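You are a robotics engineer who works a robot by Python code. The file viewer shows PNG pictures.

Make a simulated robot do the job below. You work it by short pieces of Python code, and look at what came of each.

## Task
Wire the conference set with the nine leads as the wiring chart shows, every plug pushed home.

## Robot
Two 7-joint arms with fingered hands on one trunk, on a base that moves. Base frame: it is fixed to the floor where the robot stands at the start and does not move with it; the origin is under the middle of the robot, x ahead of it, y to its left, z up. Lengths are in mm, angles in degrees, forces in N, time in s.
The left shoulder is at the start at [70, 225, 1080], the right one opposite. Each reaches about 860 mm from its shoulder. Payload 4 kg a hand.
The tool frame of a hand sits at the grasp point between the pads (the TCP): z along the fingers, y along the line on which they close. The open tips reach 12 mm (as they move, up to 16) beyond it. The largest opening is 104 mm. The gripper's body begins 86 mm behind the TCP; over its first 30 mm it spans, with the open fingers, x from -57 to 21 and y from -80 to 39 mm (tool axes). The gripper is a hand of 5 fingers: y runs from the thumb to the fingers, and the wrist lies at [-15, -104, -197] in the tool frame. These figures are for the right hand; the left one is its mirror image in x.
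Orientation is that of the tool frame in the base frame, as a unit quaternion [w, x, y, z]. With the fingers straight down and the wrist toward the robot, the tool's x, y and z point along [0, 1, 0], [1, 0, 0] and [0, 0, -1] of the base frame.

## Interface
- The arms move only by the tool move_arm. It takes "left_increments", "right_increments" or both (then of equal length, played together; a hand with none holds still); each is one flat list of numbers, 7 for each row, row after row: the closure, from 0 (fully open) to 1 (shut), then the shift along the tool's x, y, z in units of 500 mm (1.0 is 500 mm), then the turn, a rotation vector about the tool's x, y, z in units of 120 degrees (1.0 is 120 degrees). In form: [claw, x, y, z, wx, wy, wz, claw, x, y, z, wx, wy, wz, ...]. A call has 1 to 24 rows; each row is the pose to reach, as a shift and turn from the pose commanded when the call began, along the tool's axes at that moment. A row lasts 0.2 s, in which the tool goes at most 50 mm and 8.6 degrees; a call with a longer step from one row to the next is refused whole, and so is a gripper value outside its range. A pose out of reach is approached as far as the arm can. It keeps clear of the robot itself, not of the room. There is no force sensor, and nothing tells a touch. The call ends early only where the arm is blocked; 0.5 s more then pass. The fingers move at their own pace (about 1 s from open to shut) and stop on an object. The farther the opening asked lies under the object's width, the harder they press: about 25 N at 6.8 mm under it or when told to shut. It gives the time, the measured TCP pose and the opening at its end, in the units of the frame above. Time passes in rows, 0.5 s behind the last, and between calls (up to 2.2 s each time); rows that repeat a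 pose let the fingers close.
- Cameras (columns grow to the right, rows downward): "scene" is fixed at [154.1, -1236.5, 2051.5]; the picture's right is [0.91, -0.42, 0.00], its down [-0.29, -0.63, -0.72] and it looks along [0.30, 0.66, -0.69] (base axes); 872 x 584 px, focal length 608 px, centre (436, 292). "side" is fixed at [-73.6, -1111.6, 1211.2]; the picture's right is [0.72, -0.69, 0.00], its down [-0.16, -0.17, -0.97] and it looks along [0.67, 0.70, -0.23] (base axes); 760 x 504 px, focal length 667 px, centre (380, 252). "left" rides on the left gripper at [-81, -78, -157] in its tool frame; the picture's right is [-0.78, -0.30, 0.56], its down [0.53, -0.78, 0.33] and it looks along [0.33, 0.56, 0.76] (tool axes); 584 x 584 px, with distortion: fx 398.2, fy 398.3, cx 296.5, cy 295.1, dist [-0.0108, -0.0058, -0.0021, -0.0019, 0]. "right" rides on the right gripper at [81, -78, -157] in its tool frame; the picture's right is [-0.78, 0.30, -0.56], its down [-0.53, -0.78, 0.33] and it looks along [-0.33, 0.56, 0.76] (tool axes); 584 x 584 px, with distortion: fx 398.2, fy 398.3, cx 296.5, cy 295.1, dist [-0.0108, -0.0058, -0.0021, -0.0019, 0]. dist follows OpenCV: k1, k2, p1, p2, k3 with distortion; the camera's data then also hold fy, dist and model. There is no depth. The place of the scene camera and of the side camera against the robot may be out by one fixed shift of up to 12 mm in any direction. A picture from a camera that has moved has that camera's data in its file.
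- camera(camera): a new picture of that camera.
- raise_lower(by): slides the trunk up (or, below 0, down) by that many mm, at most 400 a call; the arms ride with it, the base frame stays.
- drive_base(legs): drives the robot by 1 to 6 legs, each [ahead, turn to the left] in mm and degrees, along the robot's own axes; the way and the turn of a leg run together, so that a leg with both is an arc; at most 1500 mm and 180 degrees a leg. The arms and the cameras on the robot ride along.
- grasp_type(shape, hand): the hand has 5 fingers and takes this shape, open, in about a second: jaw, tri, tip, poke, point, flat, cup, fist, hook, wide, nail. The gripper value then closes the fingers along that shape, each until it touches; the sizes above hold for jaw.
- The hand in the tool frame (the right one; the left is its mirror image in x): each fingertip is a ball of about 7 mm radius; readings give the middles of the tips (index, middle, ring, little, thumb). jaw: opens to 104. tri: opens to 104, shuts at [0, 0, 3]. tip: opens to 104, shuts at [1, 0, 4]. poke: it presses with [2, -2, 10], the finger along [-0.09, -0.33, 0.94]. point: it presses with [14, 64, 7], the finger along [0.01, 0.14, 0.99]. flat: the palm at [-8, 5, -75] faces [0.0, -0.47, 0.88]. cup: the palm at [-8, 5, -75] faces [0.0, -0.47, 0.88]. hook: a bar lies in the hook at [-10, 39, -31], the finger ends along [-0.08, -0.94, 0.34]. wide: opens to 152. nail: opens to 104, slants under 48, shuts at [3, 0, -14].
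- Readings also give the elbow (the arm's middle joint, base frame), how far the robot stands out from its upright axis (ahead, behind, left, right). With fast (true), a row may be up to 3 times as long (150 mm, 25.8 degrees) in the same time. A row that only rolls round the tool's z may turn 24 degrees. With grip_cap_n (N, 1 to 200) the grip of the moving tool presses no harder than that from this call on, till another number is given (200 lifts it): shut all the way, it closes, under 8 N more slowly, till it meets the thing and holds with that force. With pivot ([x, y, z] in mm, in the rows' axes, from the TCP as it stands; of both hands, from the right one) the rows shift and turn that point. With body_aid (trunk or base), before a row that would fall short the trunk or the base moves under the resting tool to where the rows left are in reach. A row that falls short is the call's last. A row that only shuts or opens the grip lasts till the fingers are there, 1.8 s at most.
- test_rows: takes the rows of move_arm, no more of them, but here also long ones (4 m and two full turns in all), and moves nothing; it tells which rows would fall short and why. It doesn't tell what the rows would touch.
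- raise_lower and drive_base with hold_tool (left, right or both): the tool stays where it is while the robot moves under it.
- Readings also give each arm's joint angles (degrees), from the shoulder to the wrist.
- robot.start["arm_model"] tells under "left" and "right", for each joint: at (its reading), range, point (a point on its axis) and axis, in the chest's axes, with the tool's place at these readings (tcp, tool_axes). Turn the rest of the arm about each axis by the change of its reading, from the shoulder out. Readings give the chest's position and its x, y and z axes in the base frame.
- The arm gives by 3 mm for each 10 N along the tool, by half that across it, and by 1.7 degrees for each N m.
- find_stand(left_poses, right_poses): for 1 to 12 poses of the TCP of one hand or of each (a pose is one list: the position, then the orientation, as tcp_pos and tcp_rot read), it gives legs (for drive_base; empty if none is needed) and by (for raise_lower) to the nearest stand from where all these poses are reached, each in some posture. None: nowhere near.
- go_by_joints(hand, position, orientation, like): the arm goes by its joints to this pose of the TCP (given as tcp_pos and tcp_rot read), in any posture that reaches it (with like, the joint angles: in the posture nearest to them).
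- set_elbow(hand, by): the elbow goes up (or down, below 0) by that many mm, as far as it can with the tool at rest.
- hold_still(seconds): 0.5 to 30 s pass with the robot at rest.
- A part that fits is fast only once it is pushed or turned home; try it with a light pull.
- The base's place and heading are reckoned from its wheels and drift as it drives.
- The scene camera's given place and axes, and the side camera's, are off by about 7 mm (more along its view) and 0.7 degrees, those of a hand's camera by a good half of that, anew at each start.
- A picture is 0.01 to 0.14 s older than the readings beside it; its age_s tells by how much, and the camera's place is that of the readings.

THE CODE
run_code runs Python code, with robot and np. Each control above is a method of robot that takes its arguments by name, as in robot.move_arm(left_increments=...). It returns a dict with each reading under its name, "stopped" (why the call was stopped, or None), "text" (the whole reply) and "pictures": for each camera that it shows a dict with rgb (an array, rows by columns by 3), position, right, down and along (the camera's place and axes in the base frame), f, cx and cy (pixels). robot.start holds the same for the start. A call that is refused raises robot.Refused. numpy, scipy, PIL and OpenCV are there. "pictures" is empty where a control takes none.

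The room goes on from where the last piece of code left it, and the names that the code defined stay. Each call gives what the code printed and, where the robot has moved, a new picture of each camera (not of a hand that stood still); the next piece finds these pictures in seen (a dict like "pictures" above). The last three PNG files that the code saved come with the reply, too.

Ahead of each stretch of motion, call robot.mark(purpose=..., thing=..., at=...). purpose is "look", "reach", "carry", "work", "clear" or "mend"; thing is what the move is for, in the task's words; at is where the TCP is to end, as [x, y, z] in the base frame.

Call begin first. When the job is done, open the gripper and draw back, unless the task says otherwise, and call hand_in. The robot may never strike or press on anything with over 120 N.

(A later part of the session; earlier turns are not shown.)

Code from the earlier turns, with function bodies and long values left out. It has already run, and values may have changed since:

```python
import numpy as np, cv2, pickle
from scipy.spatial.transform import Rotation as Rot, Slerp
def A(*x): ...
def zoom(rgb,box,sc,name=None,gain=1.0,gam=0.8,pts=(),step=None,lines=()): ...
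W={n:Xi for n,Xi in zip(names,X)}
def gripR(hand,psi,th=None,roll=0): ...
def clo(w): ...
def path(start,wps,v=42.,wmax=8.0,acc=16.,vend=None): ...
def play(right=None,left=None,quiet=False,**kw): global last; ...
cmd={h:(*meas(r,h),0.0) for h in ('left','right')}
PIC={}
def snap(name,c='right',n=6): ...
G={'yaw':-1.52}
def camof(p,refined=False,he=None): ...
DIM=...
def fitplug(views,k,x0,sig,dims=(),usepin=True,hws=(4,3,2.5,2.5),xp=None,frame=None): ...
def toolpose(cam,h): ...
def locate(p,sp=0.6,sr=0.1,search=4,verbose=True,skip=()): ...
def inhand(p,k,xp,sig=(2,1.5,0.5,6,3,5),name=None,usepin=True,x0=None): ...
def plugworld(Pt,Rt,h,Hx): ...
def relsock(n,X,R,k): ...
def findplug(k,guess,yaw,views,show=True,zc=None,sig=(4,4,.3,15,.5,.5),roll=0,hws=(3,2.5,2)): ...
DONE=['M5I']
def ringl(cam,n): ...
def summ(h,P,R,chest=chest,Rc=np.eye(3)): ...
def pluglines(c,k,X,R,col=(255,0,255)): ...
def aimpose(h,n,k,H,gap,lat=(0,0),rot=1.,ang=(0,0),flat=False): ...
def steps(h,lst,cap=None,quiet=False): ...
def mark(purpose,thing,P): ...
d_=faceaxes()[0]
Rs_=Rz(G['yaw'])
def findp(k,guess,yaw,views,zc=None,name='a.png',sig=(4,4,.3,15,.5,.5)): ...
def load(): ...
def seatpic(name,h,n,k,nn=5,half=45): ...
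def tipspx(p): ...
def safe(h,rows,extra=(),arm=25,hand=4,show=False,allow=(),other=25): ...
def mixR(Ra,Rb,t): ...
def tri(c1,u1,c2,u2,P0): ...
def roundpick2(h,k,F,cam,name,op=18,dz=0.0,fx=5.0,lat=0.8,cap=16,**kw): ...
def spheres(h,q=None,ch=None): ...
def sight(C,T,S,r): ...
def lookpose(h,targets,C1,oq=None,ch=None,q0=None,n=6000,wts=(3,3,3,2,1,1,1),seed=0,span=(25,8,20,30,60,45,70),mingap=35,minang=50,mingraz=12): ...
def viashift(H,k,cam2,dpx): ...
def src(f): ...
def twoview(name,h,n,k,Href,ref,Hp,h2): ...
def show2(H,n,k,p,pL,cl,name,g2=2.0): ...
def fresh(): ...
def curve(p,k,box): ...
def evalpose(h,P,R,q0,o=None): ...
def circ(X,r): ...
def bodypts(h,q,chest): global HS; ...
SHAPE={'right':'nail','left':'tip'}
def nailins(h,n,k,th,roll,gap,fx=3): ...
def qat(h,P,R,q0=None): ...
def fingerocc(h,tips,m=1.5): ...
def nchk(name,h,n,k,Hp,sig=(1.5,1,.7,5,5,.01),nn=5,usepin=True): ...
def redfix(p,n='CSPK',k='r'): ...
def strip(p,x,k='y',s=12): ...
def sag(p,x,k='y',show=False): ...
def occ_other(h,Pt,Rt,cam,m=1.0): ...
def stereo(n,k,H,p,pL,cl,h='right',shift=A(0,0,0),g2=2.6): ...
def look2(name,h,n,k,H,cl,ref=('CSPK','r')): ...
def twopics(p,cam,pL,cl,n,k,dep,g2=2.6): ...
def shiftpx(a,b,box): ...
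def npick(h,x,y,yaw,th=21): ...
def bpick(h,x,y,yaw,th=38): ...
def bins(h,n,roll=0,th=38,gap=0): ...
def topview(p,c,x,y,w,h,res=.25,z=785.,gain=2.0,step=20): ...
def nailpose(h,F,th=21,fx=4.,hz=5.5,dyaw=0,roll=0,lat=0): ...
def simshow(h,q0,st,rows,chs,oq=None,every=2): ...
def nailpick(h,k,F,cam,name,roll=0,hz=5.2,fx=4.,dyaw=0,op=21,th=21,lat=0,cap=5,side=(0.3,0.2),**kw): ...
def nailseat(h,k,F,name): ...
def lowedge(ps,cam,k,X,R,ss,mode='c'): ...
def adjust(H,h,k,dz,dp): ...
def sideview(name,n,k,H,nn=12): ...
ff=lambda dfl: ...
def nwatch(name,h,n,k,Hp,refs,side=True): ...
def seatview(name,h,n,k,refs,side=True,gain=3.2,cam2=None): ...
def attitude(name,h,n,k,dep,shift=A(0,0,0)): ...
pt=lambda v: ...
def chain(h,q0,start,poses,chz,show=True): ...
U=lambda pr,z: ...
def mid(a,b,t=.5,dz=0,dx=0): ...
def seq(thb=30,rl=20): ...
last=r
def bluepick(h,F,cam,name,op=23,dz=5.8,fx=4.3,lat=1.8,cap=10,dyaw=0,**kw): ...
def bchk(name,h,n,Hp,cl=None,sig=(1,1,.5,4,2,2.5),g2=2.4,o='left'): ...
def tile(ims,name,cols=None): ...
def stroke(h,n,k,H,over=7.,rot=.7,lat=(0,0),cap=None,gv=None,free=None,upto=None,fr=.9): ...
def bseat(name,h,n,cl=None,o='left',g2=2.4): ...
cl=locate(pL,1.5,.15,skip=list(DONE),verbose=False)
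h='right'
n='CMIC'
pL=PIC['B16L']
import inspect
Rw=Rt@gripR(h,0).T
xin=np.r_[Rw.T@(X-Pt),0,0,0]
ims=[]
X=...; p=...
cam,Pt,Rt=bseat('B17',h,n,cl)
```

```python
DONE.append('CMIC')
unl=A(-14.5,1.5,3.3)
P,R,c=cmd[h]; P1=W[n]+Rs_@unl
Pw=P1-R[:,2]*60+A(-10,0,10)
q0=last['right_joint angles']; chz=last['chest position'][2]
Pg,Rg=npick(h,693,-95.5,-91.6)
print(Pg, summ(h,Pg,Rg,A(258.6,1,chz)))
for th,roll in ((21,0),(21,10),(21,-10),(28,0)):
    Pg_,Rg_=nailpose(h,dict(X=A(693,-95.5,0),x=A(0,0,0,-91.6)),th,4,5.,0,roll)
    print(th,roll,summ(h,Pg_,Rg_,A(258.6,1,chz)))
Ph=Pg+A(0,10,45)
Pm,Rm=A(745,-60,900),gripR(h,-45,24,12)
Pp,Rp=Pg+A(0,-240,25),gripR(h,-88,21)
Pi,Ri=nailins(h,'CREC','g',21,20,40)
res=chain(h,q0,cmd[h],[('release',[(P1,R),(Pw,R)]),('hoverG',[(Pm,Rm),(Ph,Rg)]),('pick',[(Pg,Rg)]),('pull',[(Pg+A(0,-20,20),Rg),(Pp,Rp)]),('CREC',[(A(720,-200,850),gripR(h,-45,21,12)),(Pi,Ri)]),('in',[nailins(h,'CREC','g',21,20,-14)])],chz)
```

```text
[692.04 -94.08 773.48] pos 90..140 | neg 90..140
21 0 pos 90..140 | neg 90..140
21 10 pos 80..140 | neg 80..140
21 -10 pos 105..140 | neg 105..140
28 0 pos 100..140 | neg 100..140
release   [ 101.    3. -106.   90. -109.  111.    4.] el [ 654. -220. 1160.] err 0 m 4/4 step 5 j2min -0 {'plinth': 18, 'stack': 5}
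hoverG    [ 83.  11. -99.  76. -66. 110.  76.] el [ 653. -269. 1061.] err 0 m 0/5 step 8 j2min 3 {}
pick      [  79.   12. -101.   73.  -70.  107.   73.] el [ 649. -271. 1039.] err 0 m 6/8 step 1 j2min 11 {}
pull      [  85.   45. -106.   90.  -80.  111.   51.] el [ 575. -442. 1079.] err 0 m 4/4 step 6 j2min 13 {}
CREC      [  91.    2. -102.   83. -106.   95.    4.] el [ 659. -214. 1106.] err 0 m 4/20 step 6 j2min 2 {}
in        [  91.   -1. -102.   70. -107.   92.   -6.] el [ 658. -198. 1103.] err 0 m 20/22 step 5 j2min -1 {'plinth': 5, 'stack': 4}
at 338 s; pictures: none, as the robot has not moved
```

```python
P,R,c=cmd[h]; P1=W[n]+Rs_@unl; o=clo(26)
Pw=A(795,-42,905); Rw_=gripR(h,-10,24,14)
rows=[((P+P1)/2,R,c),(P1,R,c),(P1,R,o)]+path((P1,R,o),[(P1-R[:,2]*24+A(-4,0,0),R,o),(Pw,Rw_,o)],v=28,acc=12)
if safe(h,rows,hand=-3):
    mark('clear','blue lead plug in CONTROL MICS',Pw)
    r=play(right=rows)
    last=robot.grasp_type(shape='nail',hand='right'); cmd[h]=(cmd[h][0],cmd[h][1],0.); SHAPE[h]='nail'; TH=21.
    pL=snap('B18L','left',6); cl=locate(pL,1.5,.15,skip=list(DONE),verbose=False); X=W[n]-d_*12.7; c2=cl.proj(X); b2=(*(c2-A(36,30)),*(c2+A(36,30)))
    p=snap('B18',h,5); cam=locate(p,1.5,.15,skip=list(DONE)); c=cam.proj(X); bx=(*(c-A(36,30)),*(c+A(36,30)))
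    tile([zoom(pL['rgb'],b2,8,None,2.2,lines=pluglines(cl,'b',X,Rs_)[:1]),zoom(p['rgb'],bx,8,None,1.6,lines=pluglines(cam,'b',X,Rs_)[:1])],fresh())
```

```text
9 rows; err 0.0 margin 7 end 8 step 5 q [  97.   11.  -99.   94. -102.  107.   11.] elbow [ 650. -269. 1142.] {('plinth', 'hand'): 16, ('stack', 'hand'): 2} other None | every row is in reach 
r t341.3 [794.9 -42.4 908.3] err [-0.1 -0.4  3.3] [-0.42 -0.12  0.35] w 25.9 q [ 103.   10. -106.   95.  -97.  101.   12.] el [ 648. -263. 1177.] cz 1105.2
located [-0.77 -0.57 -1.07  0.06  0.05 -0.03] {'CREC': ([-0.01, 0.0], 72), 'RECP': ([-0.02, -0.01], 72), 'RECI': ([0.04, 0.04], 72), 'M1I': ([0.02, -0.11], 55), 'M1O': ([-0.15, -0.11], 54)}
at 342 s; pictures: scene, right, side, v1070.png
```

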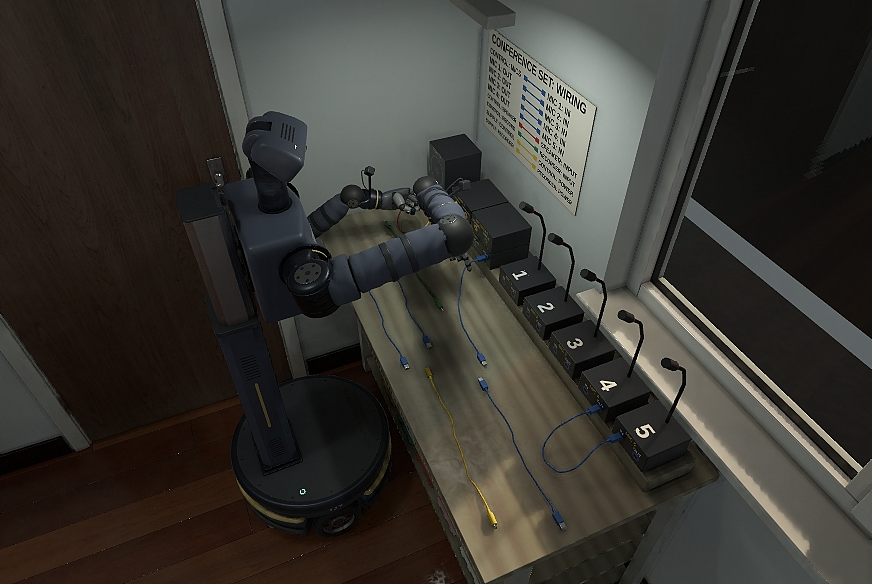

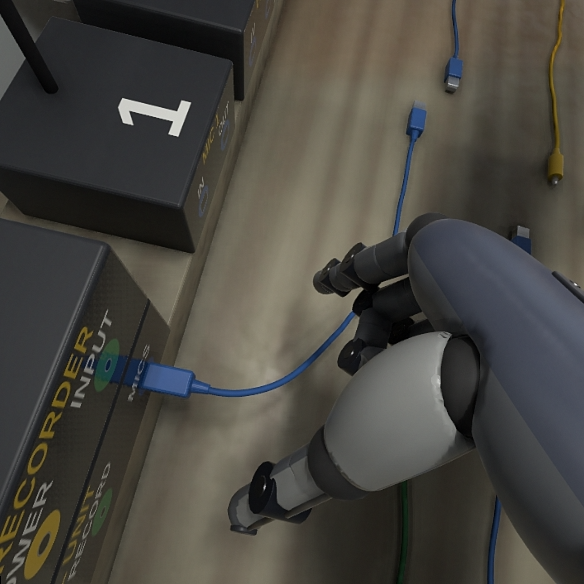

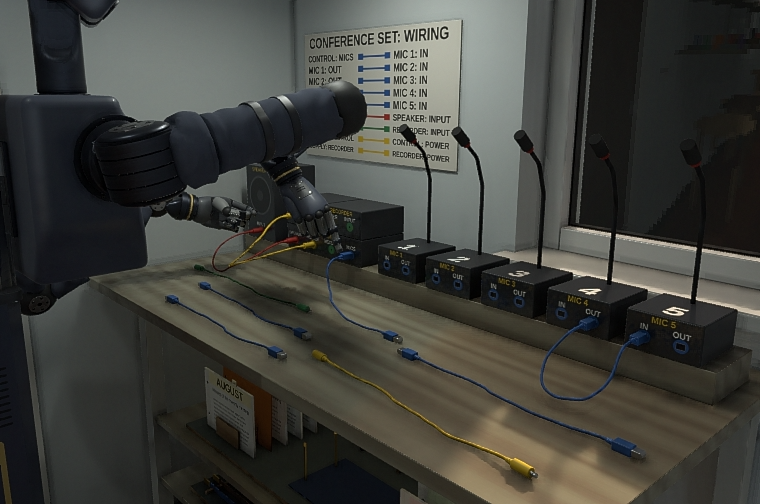

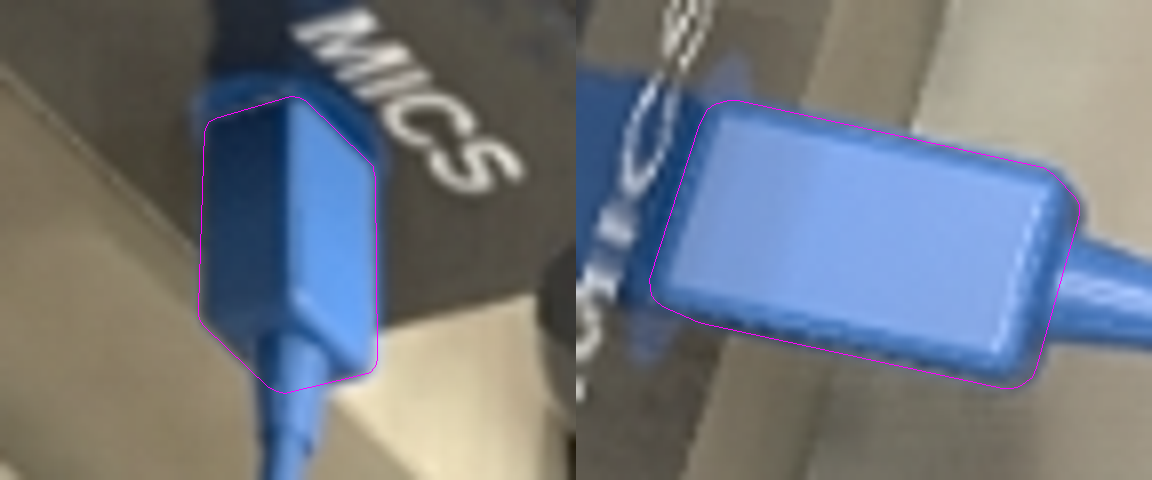

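```python
Pg,Rg=npick(h,693,-95.5,-91.6)
Ph=Pg+A(0,6,36); o=clo(26)
rows=path((cmd[h][0],cmd[h][1],o),[(A(742,-66,880),gripR(h,-50,21,14),o),(Ph,gripR(h,-91.6,21,3),o)],v=40)
if safe(h,rows,extra=[(Pg,Rg,o)],allow=('table',)):
    mark('reach','green lead plug',Ph)
    r=play(right=rows)
    p=snap('G1',h,5); cam=locate(p,1.5,.15,skip=list(DONE))
    F=findp('g',A(693,-95.5),-91.6,[(p,cam)],name=fresh())
```

```text
13 rows; err 0.0 margin 8 end 11 step 7 q [  86.   12. -104.   79.  -65.  104.   76.] elbow [ 655. -273. 1078.] {('table', 'hand'): -2, ('stack', 'hand'): 26} other None | every row is in reach 
r t345.0 [693.5 -89.8 811.5] err [ 1.46 -1.72  2.02] [-0.33 -0.07  0.1 ] w 25.9 q [  90.   11. -109.   78.  -62.  102.   74.] el [ 652. -268. 1094.] cz 1103.8
located [0. 0. 0. 0. 0. 0.] {}
Traceback (most recent call last):
  File "code333", line 8, in <module>
    F=findp('g',A(693,-95.5),-91.6,[(p,cam)],name=fresh())
  File "code178", line 15, in findp
    F=findplug(k,guess,yaw,views,show=False,zc=zc or ZP[k],sig=sig); s=alongscan(views,k,F['x']); x=F['x'].copy(); x[:3]+=F['R'][:,0]*s
  File "code50", line 4, in findplug
    x=coarse(views[0][0],views[0][1],k,x0,views[0][2],(5,5,1,12,1,1))
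                                          ~~~~~~~~^^^
IndexError: tuple index out of range
at 345 s; pictures: scene, right, side
```

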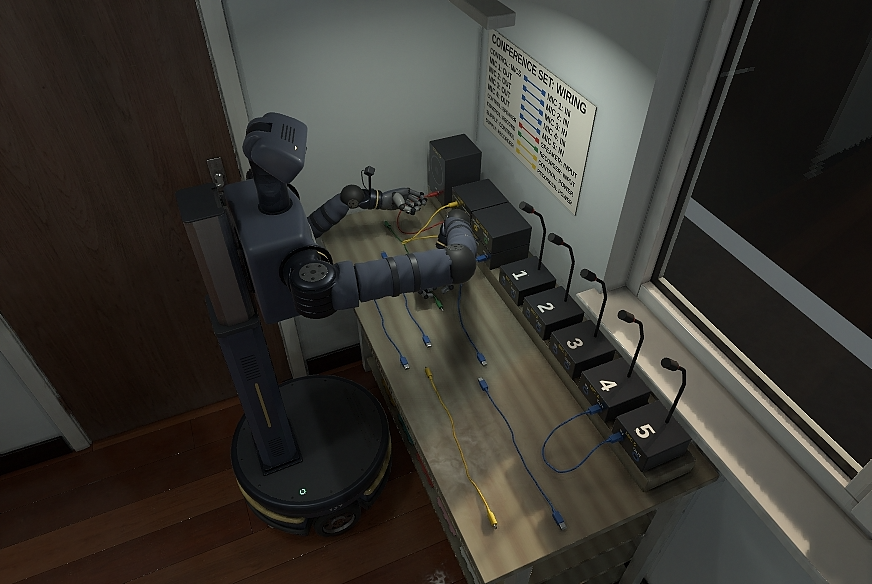

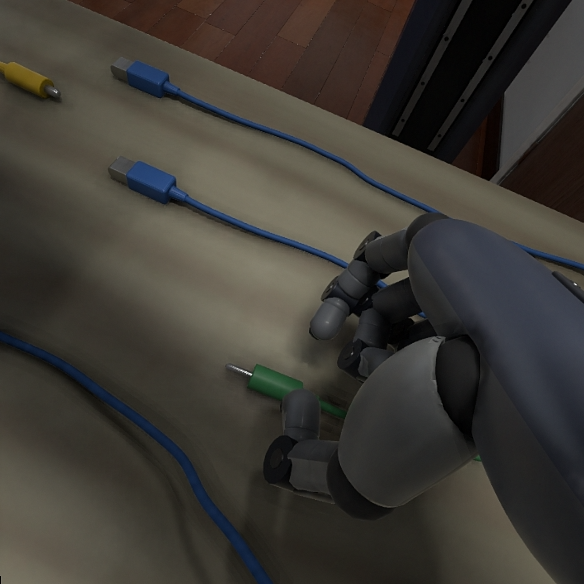

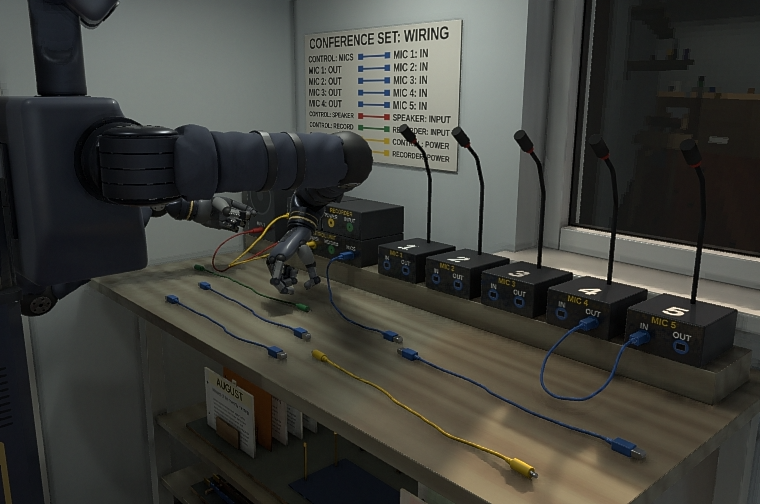

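```python
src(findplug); 
import types
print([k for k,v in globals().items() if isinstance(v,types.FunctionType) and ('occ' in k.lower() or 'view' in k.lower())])
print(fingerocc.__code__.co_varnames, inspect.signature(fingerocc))
occ=fingerocc(h,np.array(last[h+'_fingertips']))
F=findp('g',A(693,-95.5),-91.6,[(p,cam,occ)],name=fresh())
```

```text
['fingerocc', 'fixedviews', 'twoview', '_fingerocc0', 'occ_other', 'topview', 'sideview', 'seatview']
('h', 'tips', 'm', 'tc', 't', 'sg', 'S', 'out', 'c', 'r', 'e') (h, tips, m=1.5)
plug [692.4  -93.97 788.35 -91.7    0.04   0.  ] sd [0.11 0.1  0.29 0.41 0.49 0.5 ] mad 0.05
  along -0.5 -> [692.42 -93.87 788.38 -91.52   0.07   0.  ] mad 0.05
at 345 s; pictures: v1072.png
```

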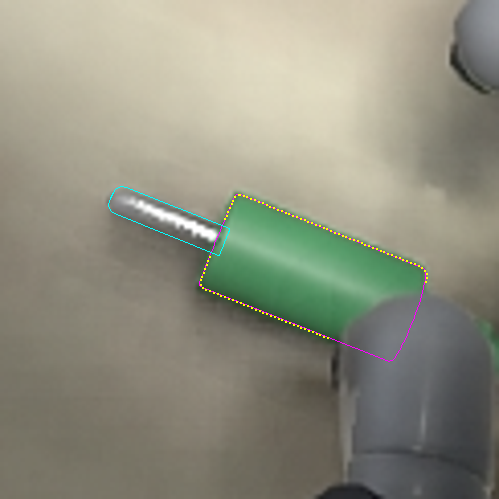

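```python
F2=fitplug([(p,cam,occ)],'g',F['x'],(6,6,6,5,.3,.5),usepin=True,hws=(2,1.6,1.6)); print(F2['x'],F2.get('sd'))
for g_,y_ in ((A(600,-206),-90),(A(513,-251),-90)):
    Fb=findp('b',g_,y_,[(p,cam,occ)],name=None); Fb2=fitplug([(p,cam,occ)],'b',Fb['x'],(9,9,6,5,.3,.3),usepin=False,hws=(2,1.6,1.6)); print('  free z',Fb2['x'])
print([(k,np.round(PIC[k]['dpose'][:3],1).tolist()) for k in PIC if k.startswith('B') and not k.endswith(('L','s')) and 'dpose' in PIC[k]])
```

```text
[692.72 -93.97 789.28 -91.59   0.08   0.  ] [0.35 0.1  1.05 0.34 0.3  0.5 ]
plug [ 600.88 -204.64  788.4   -93.99   -0.02   -0.05] sd [0.23 0.16 0.28 0.64 0.47 0.48] mad 0.10
  along 0.5 -> [ 600.83 -204.81  788.32  -93.92   -0.05   -0.09] mad 0.06
  free z [ 599.99 -205.28  787.24  -93.81   -0.04   -0.09]
plug [ 515.31 -249.39  788.37  -91.87   -0.09    0.16] sd [0.37 0.24 0.29 1.03 0.46 0.48] mad 0.16
  along 0.25 -> [ 515.2  -249.53  788.28  -91.84   -0.16    0.28] mad 0.11
  free z [ 512.68 -251.03  786.21  -91.6    -0.15    0.3 ]
[('B1', [-0.4, 0.0, -0.5]), ('B2', [-0.3, 0.4, 0.5]), ('B3', [-1.0, 0.2, -0.7]), ('B4', [-1.0, -0.4, -1.2]), ('B5', [0.3, -1.7, 0.4]), ('B6', [0.5, -0.3, -0.1]), ('B7', [0.0, -1.0, -0.1]), ('B8', [0.1, 0.1, -0.4]), ('B9', [1.3, -1.2, -0.2]), ('B10', [0.3, -0.5, -0.4]), ('B11', [-1.2, -1.8, -0.3]), ('B12', [-0.1, -1.3, 0.7]), ('B13', [-1.3, -2.1, 0.7]), ('B14', [0.2, -2.1, 0.6]), ('B15', [-0.1, -0.4, 0.4]), ('B16', [0.6, -0.3, 0.2]), ('B17', [0.5, -0.4, 0.2]), ('B18', [-0.8, -0.6, -1.1])]
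at 345 s; pictures: none, as the robot has not moved
```

```python
mark('reach','green lead plug',nailpose(h,F)[0])
HG=nailpick(h,'g',F,cam,'G2',hz=4.8,fx=4.0,op=21,cap=5)
```

```text
6 rows; err 0.0 margin 13 end 14 step 2 q [  84.    9. -111.   73.  -63.  101.   70.] elbow [ 655. -260. 1065.] {('table', 'hand'): -5, ('stack', 'hand'): 26} other None | every row is in reach 
r t347.1 [694.4 -94.  774. ] err [ 2.04 -1.55  4.15] [-0.36 -0.3   0.37] w 11.1 q [  85.    9. -111.   72.  -63.  102.   70.] el [ 653. -260. 1067.] cz 1103.8
true-target [1.79 0.82 1.05] balls 5.3 6.5 sep 24.5 [  4.2  10.6 -13.2] [  2.9 -13.8 -14.9] load [-3.45 -2.25  0.54] []
on the table [ 2.29 -0.75 14.56  0.    0.    0.  ]
in hand [ 2.71  1.   14.5   0.64 -0.08  0.  ] sd [0.09 0.18 0.35 0.67 1.2  0.01] mad 0.08 141 tip [29.51  1.3  14.46]
plug-pinch [ 4.43 -0.6   0.11] sag (-2.6, 2.0)
at 347 s; pictures: scene, right, side, v1073.png
```

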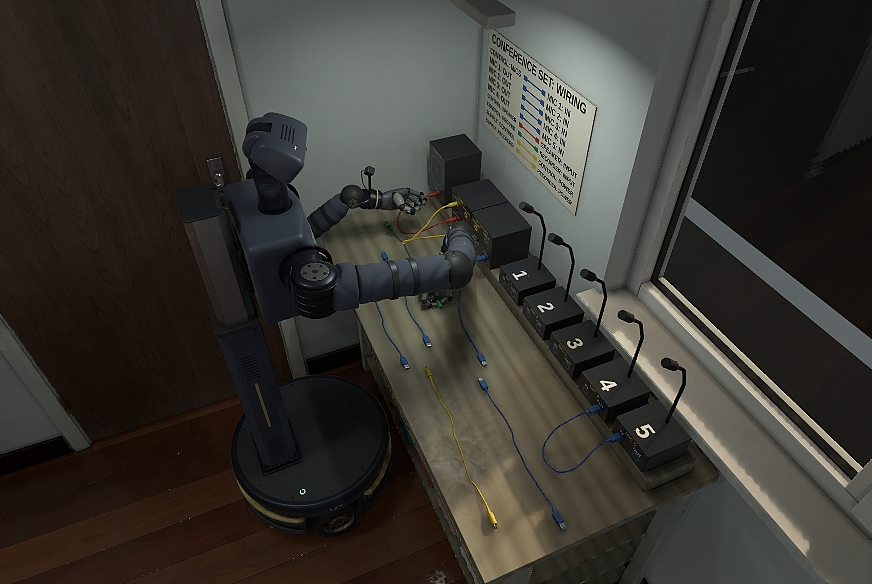

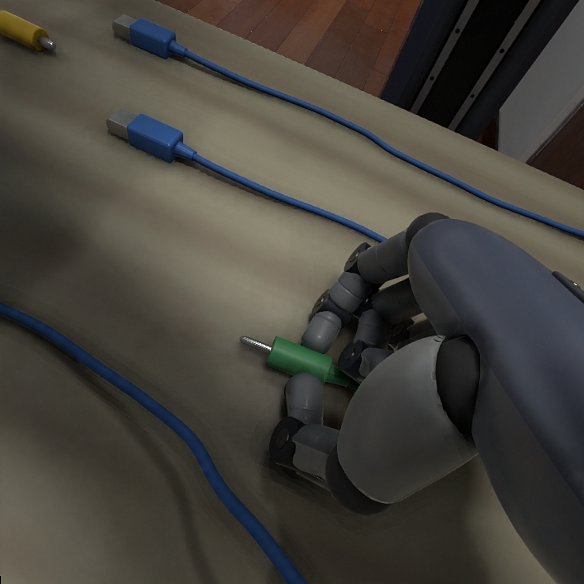

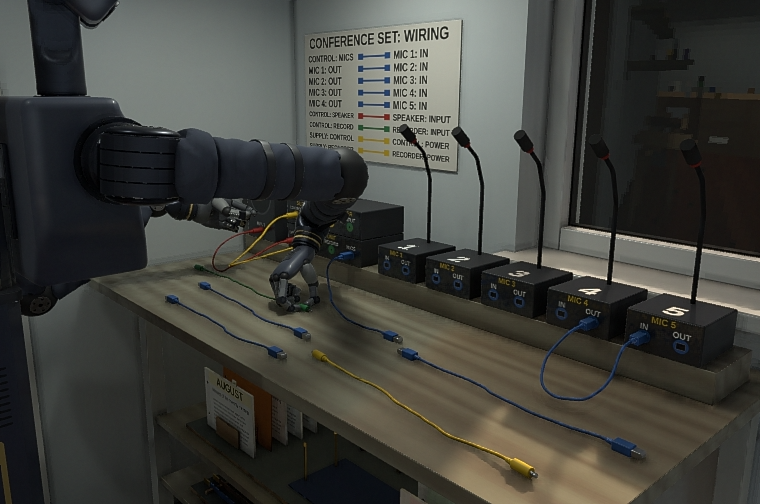

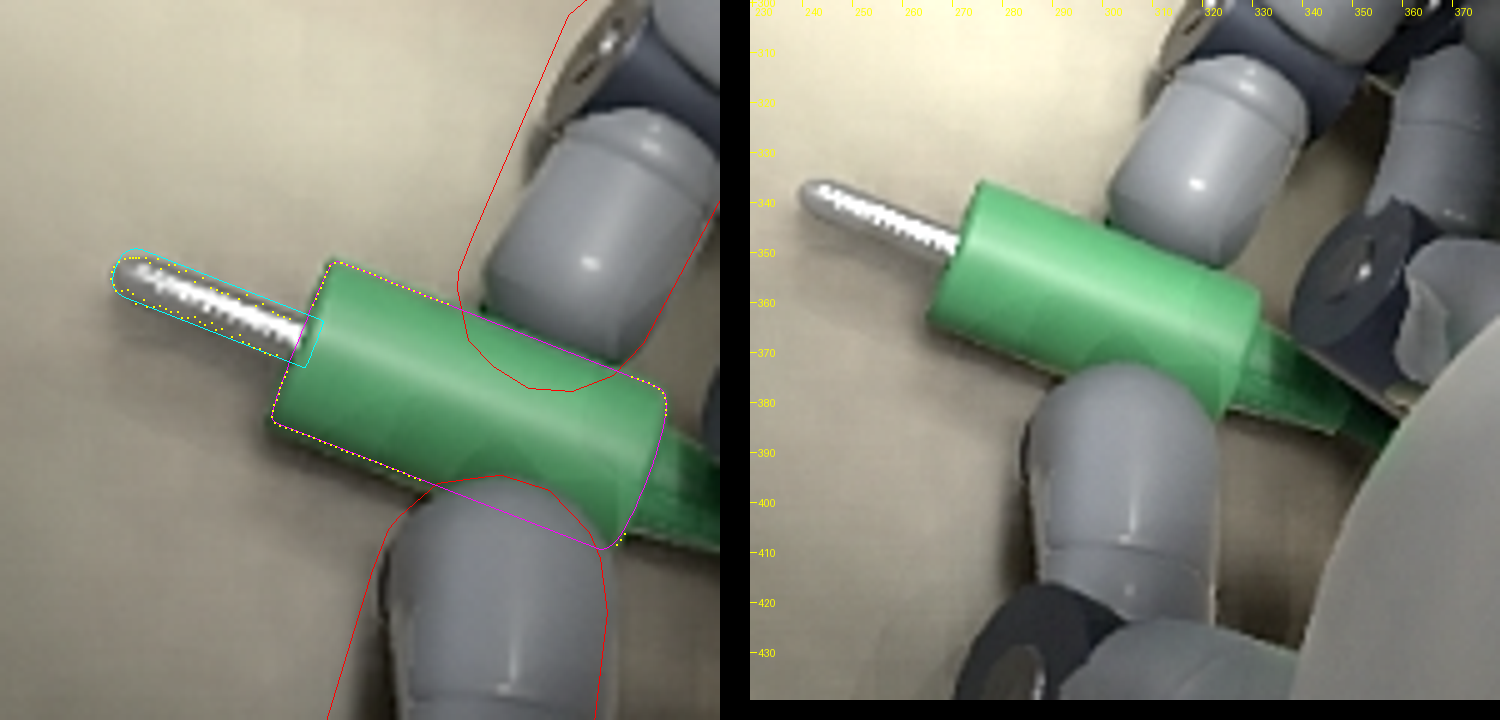

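```python
P0,R0,_=cmd[h]
Pp=P0+A(-4,-250,32); Rp=gripR(h,-84,21,8)
rows=[(P0+A(0,0,5),R0,1.),(P0+A(0,-2,13),R0,1.)]
rows+=path(rows[-1],[(P0+A(0,-30,26),R0,1.),(Pp,Rp,1.)],v=34,acc=10)
if safe(h,rows,allow=('table',)):
    mark('carry','green lead, drawn along the table so that its far plug comes in reach',Pp)
    r=play(right=rows,grip_cap_n=9)
    p=snap('G3',h,4); t=np.array(last[h+'_fingertips']); HG2=inhand(p,'g',HG['x'],sig=(1.5,1,1,5,5,.01)); m=gripR(h,0)@((t[0]+t[4])/2); print('plug-pinch',HG2['x'][:3]-m,'sep %.1f'%np.linalg.norm(t[0]-t[4]),'sag',sag(p,HG2['x'],'g')[:2]); tile([HG2['im']],fresh())
```

```text
13 rows; err 0.0 margin 12 end 15 step 5 q [  96.   48. -118.  100.  -82.  100.   52.] elbow [ 562. -457. 1119.] {('table', 'hand'): 0, ('stack', 'hand'): 26} other None | every row is in reach 
r t350.2 [ 690.  -344.2  804.8] err [ 1.64 -1.75  2.95] [-0.28 -0.18  0.28] w 8.2 q [  97.   47. -119.   99.  -81.  100.   52.] el [ 563. -458. 1123.] cz 1104.2
in hand [ 2.81  1.95 14.62  2.07 -0.14 -0.  ] sd [0.12 0.32 0.65 1.07 2.19 0.01] mad 0.19 139 tip [29.6   2.91 14.55]
plug-pinch [ 4.37 -0.05 -0.05] sep 22.2 sag (0.6, 2.5)
at 350 s; pictures: scene, right, side, v1074.png
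```

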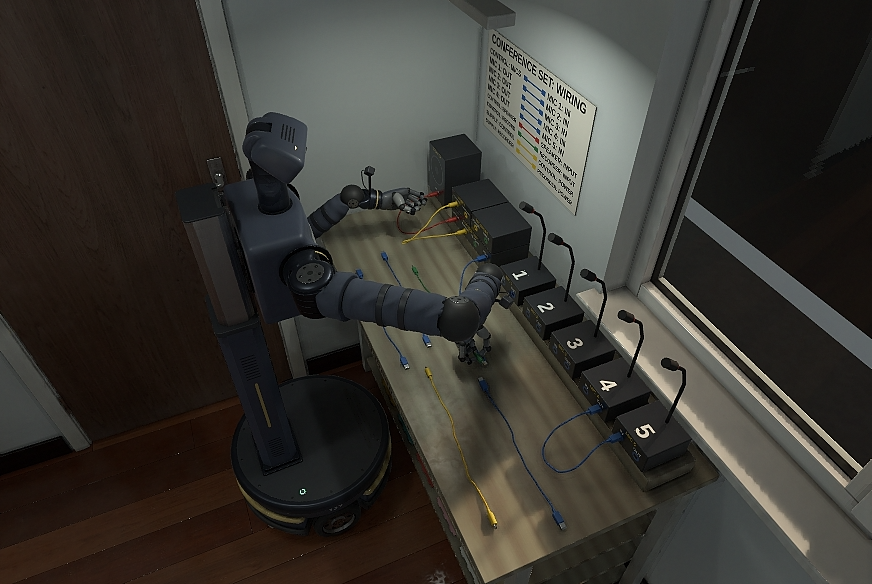

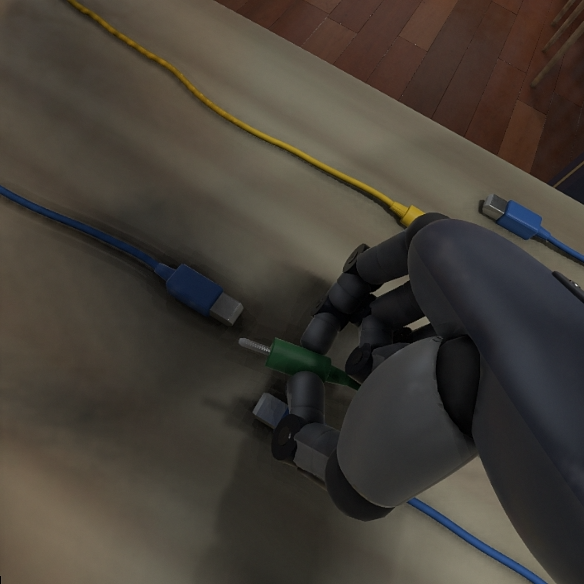

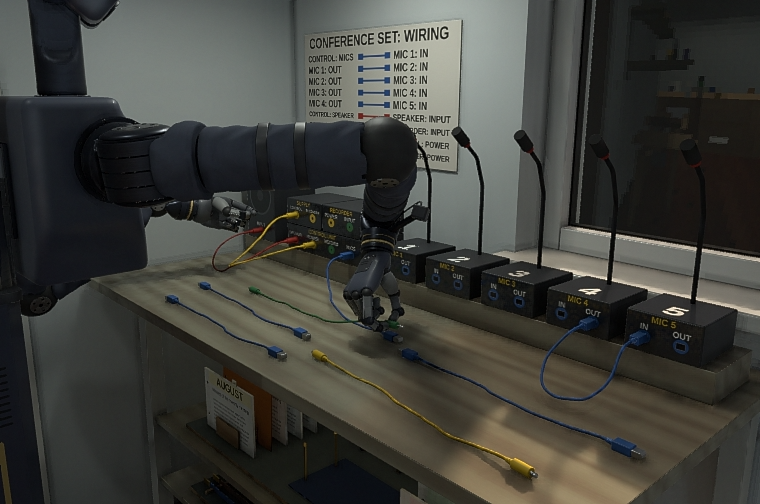

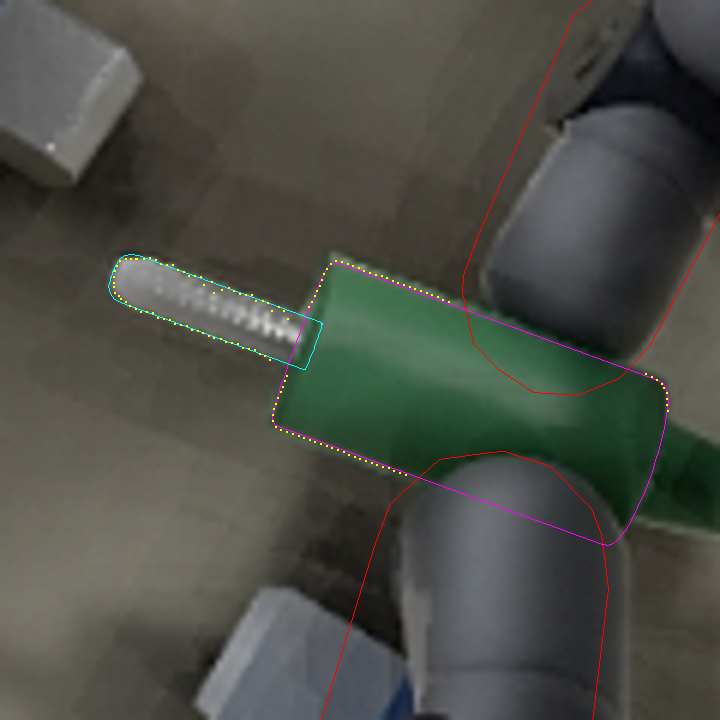

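```python
n='CREC'
Ri=gripR(h,G['yaw'],21,20)
def hoverpose(h,n,k,Hx,gap,roll):
    Rt=gripR(h,G['yaw'],TH,roll); X,R=plugworld(np.zeros(3),Rt,h,Hx); ax=np.cross(R[:,0],d_); Q=Rot.from_rotvec(ax).as_matrix(); Rt=Q@Rt
    X,R=plugworld(np.zeros(3),Rt,h,Hx); return W[n]-d_*gap-(X+R[:,0]*(DIM[k]['L']+DIM[k]['pl'])),Rt
Pi,Ri=hoverpose(h,n,'g',HG2['x'],30,20); Pi=Pi-A(0,0,2)
rows=path(cmd[h],[(A(700,-300,842),gripR(h,-58,21,14),1.),(A(735,-120,880),gripR(h,-18,21,20),1.),(A(772,12,864),gripR(h,-5,21,20),1.),(Pi,Ri,1.)],v=38,acc=12,vend=4)
print(Pi)
if safe(h,rows,extra=[(Pi+d_*44,Ri,1.)],allow=('table',),hand=2):
    mark('carry','green lead plug to CONTROL RECORD',Pi)
    r=play(right=rows+[rows[-1]]*0)
    H1=nchk('G4',h,n,'g',HG2['x']); print('sag',sag(PIC['G4'],H1['x'],'g')[:2])
```

```text
[816.57  41.91 838.65]
20 rows; err 0.0 margin 16 end 20 step 11 q [  96.   -1. -109.   80.  -99.   89.    5.] elbow [ 657. -202. 1134.] {('table', 'hand'): 26, ('plinth', 'hand'): 15, ('stack', 'hand'): 10} other None | every row is in reach 
r t354.7 [816.8  40.1 840.2] err [ 0.23 -1.81  1.55] [-0.41 -0.26  0.24] w 8.2 q [  96.   -1. -108.   80.  -99.   90.    5.] el [ 658. -204. 1132.] cz 1105.6
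in hand [ 3.16  1.72 14.46  2.02 -1.92 -0.  ] sd [0.12 0.26 0.52 0.91 1.85 0.01] mad 0.07 140 tip [29.93  2.67 13.56]
  true-cmd [ 0.28 -0.34  1.48] load [-2.3   0.05  0.54] ['CREC', 'RECP', 'RECI'] sep 22.2 plug-pinch [ 4.72 -0.28 -0.2 ] 
  TIP CREC [-29.41   0.03  -1.46] ang [ 0.88 -1.59 19.61]
sag (-3.7, 0.7)
at 355 s; pictures: scene, right, side, v1075.png
```

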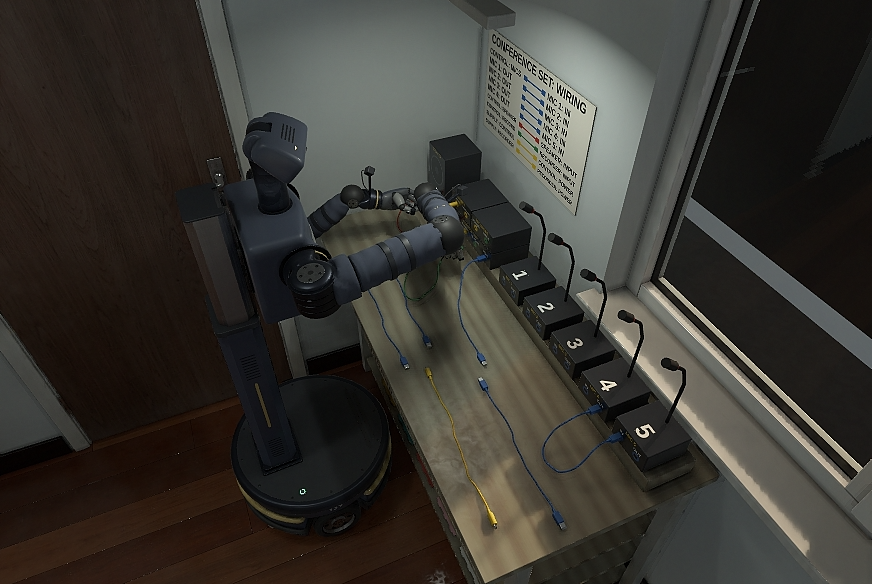

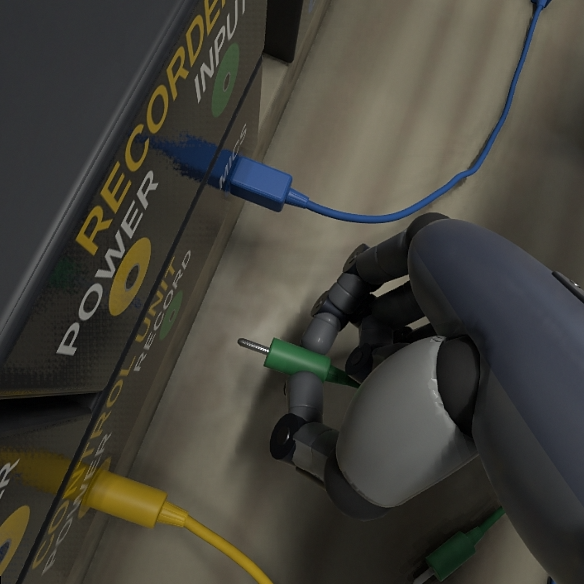

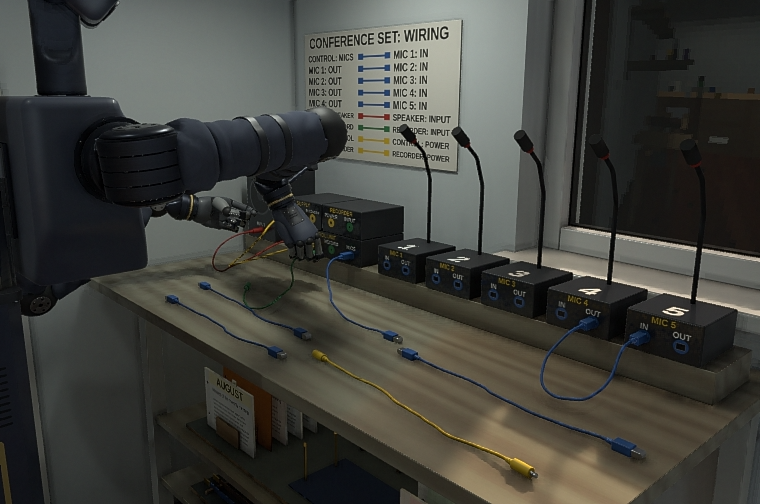

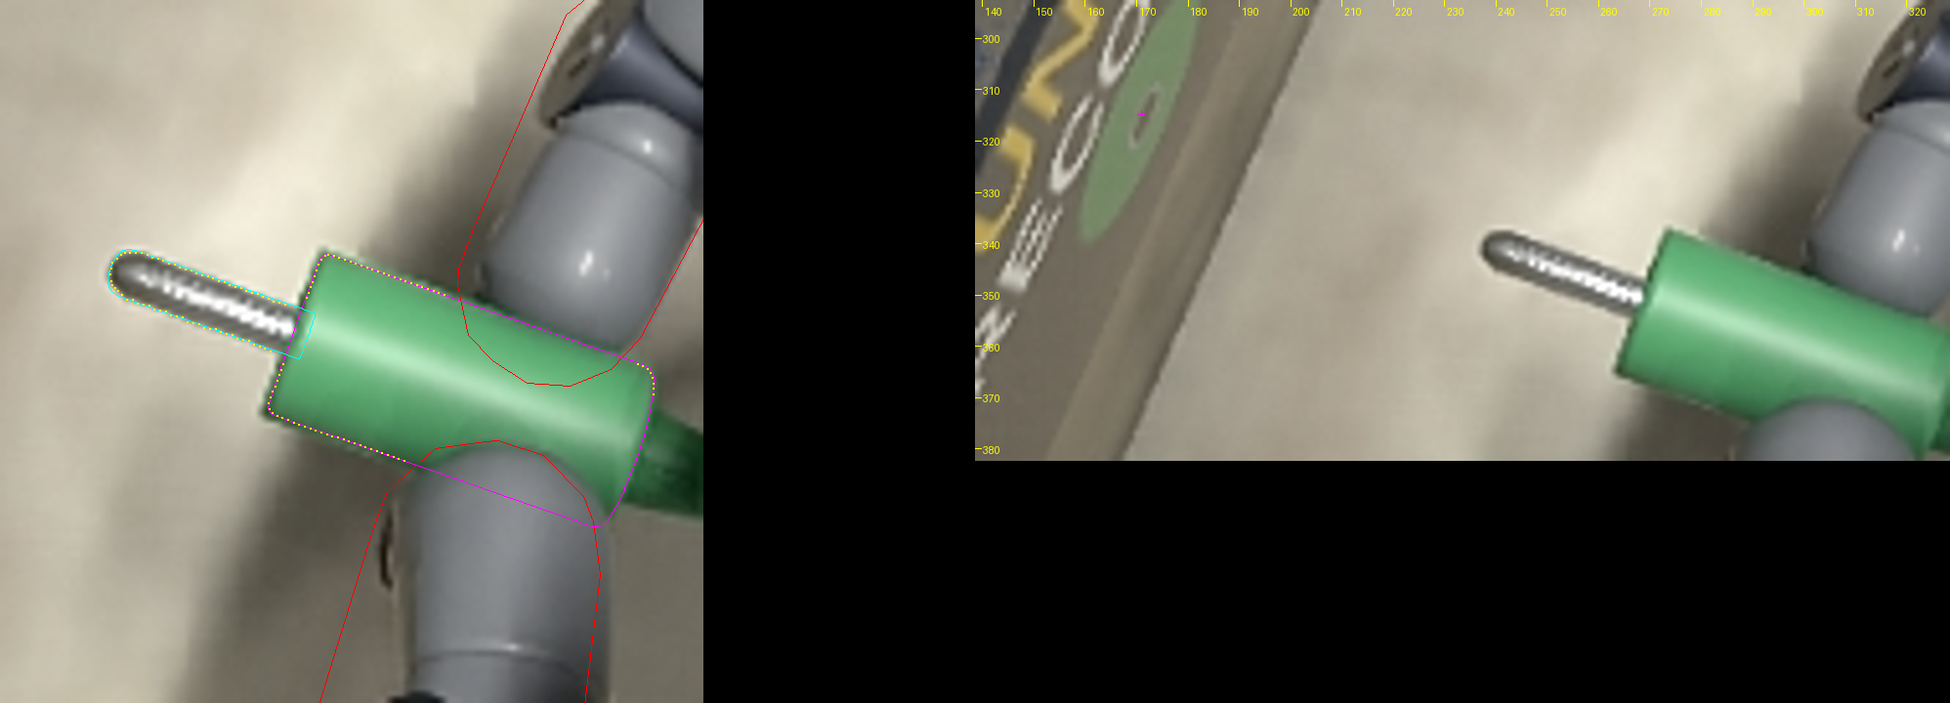

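```python
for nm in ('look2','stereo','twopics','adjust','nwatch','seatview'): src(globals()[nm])
pL=snap('G4L','left',6); cl=locate(pL,1.5,.15,skip=list(DONE))
X,R=H1['Xw'],H1['Rw']; c2=(cl.proj(W[n])+cl.proj(X))/2; b2=(*(c2-A(70,70)),*(c2+A(70,70)))
tile([zoom(pL['rgb'],(0,0,584,584),1.2,None,2),zoom(pL['rgb'],b2,5,None,2.4,lines=pluglines(cl,'g',X,R)+[(ringl(cl,n),(0,255,0))])],fresh())
```

```text
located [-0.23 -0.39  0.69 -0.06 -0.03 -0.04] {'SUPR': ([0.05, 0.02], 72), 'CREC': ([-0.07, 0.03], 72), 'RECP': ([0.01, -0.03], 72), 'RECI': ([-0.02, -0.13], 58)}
at 355 s; pictures: v1076.png
```

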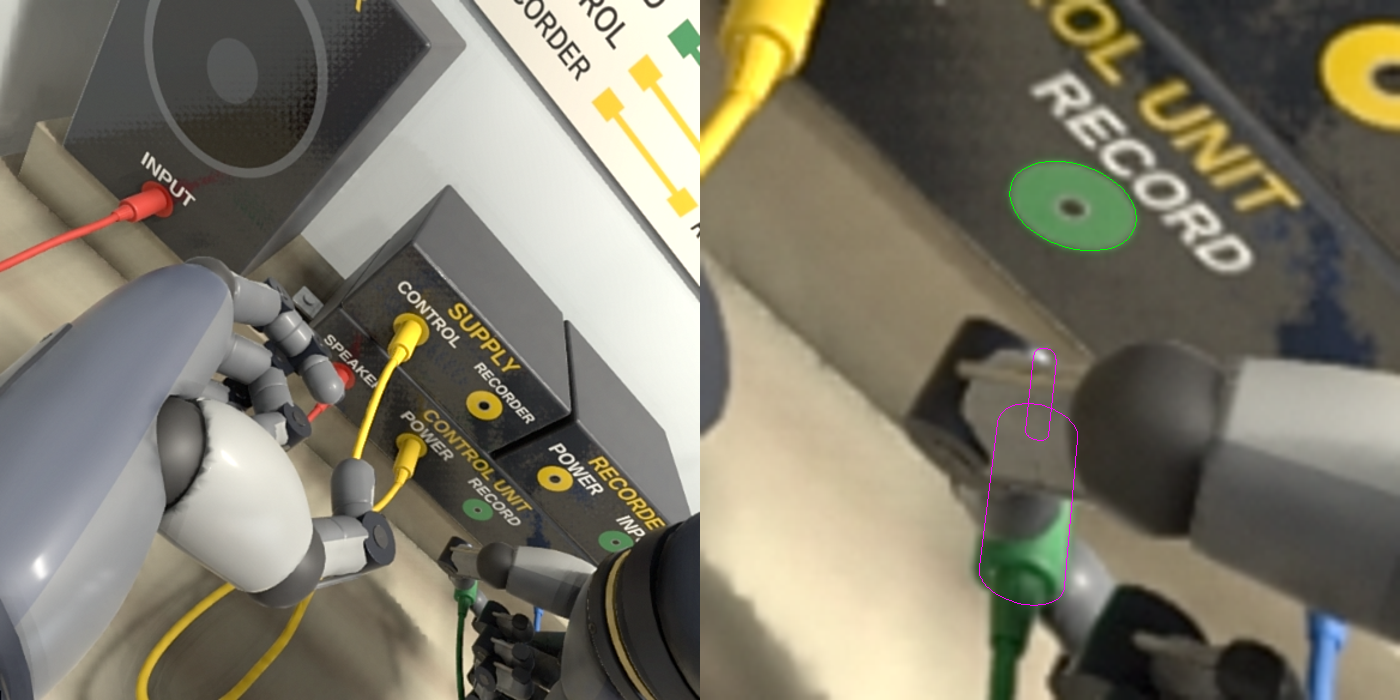

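```python
Pa,Ra,_=aimpose(h,n,'g',H1,9,lat=(0,0),rot=0.4)
rows=path(cmd[h],[(Pa,Ra,1.)],v=9,acc=5,vend=2)
mark('carry','green lead plug to CONTROL RECORD',Pa)
r=play(right=rows,grip_cap_n=17)
def rchk(name,h,n,k,Hp,sig=(1.5,1,.7,4,4,.01),usepin=True,o='left',g2=2.2):
    global cl
    p=snap(name,h,5); cam=locate(p,1.5,0.15,search=4,skip=list(DONE),verbose=False); Pt,Rt=toolpose(cam,h)
    Hn=inhand(p,k,Hp,sig=sig,usepin=usepin); X,R=plugworld(Pt,Rt,h,Hn['x']); rel=relsock(n,X,R,k); t=np.array(last[h+'_fingertips']); m=gripR(h,0)@((t[0]+t[4])/2)
    print('  true-cmd',Rs_.T@(Pt-cmd[h][0]),'load',load(),list(p['rings']),'sep %.1f'%np.linalg.norm(t[0]-t[4]),'plug-pinch',Hn['x'][:3]-m,'\n  TIP',n,rel[0],'ang',rel[1])
    c=(cam.proj(W[n])+cam.proj(X))/2; hw=max(55,abs(cam.proj(W[n])[0]-c[0])+32); g=200/np.percentile(p['rgb'][330:430,200:400],98)
    pL=snap(name+'L',o,6); cl=locate(pL,1.5,.15,skip=list(DONE),verbose=False); c2=(cl.proj(W[n])+cl.proj(X-R[:,0]*12))/2; b2=(*(c2-A(30,42)),*(c2+A(30,42)))
    tile([zoom(p['rgb'],(c[0]-hw,c[1]-45,c[0]+hw,c[1]+45),min(7,420/hw),None,g,lines=pluglines(cam,k,X,R)+[(ringl(cam,n),(0,255,0))]),zoom(pL['rgb'],b2,8,None,g2),zoom(pL['rgb'],b2,8,None,g2,lines=pluglines(cl,k,X,R)+[(ringl(cl,n),(0,255,0))])],fresh())
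    Hn.update(Pt=Pt,Rt=Rt,rel=rel,Xw=X,Rw=R,cam=cam,pL=pL,cl=cl,p=p); return Hn
H2=rchk('G5',h,n,'g',H1['x'])
```

```text
r t356.3 [838.   40.1 841.6] err [ 0.86 -1.38  1.82] [-0.48 -0.16  0.24] w 7.6 q [  96.   -2. -109.   76. -100.   89.    1.] el [ 656. -200. 1130.] cz 1105.6
in hand [ 3.4   1.78 14.42  1.11 -2.19 -0.  ] sd [0.12 0.26 0.53 0.86 1.74 0.01] mad 0.09 140 tip [30.17  2.3  13.4 ]
  true-cmd [-0.12 -0.24  1.79] load [-2.3   0.05 -0.03] [] sep 22.1 plug-pinch [ 4.86 -0.17 -0.55] 
  TIP CREC [-9.12 -0.21 -0.07] ang [-0.17 -1.68 19.78]
at 357 s; pictures: scene, right, side, v1077.png
```

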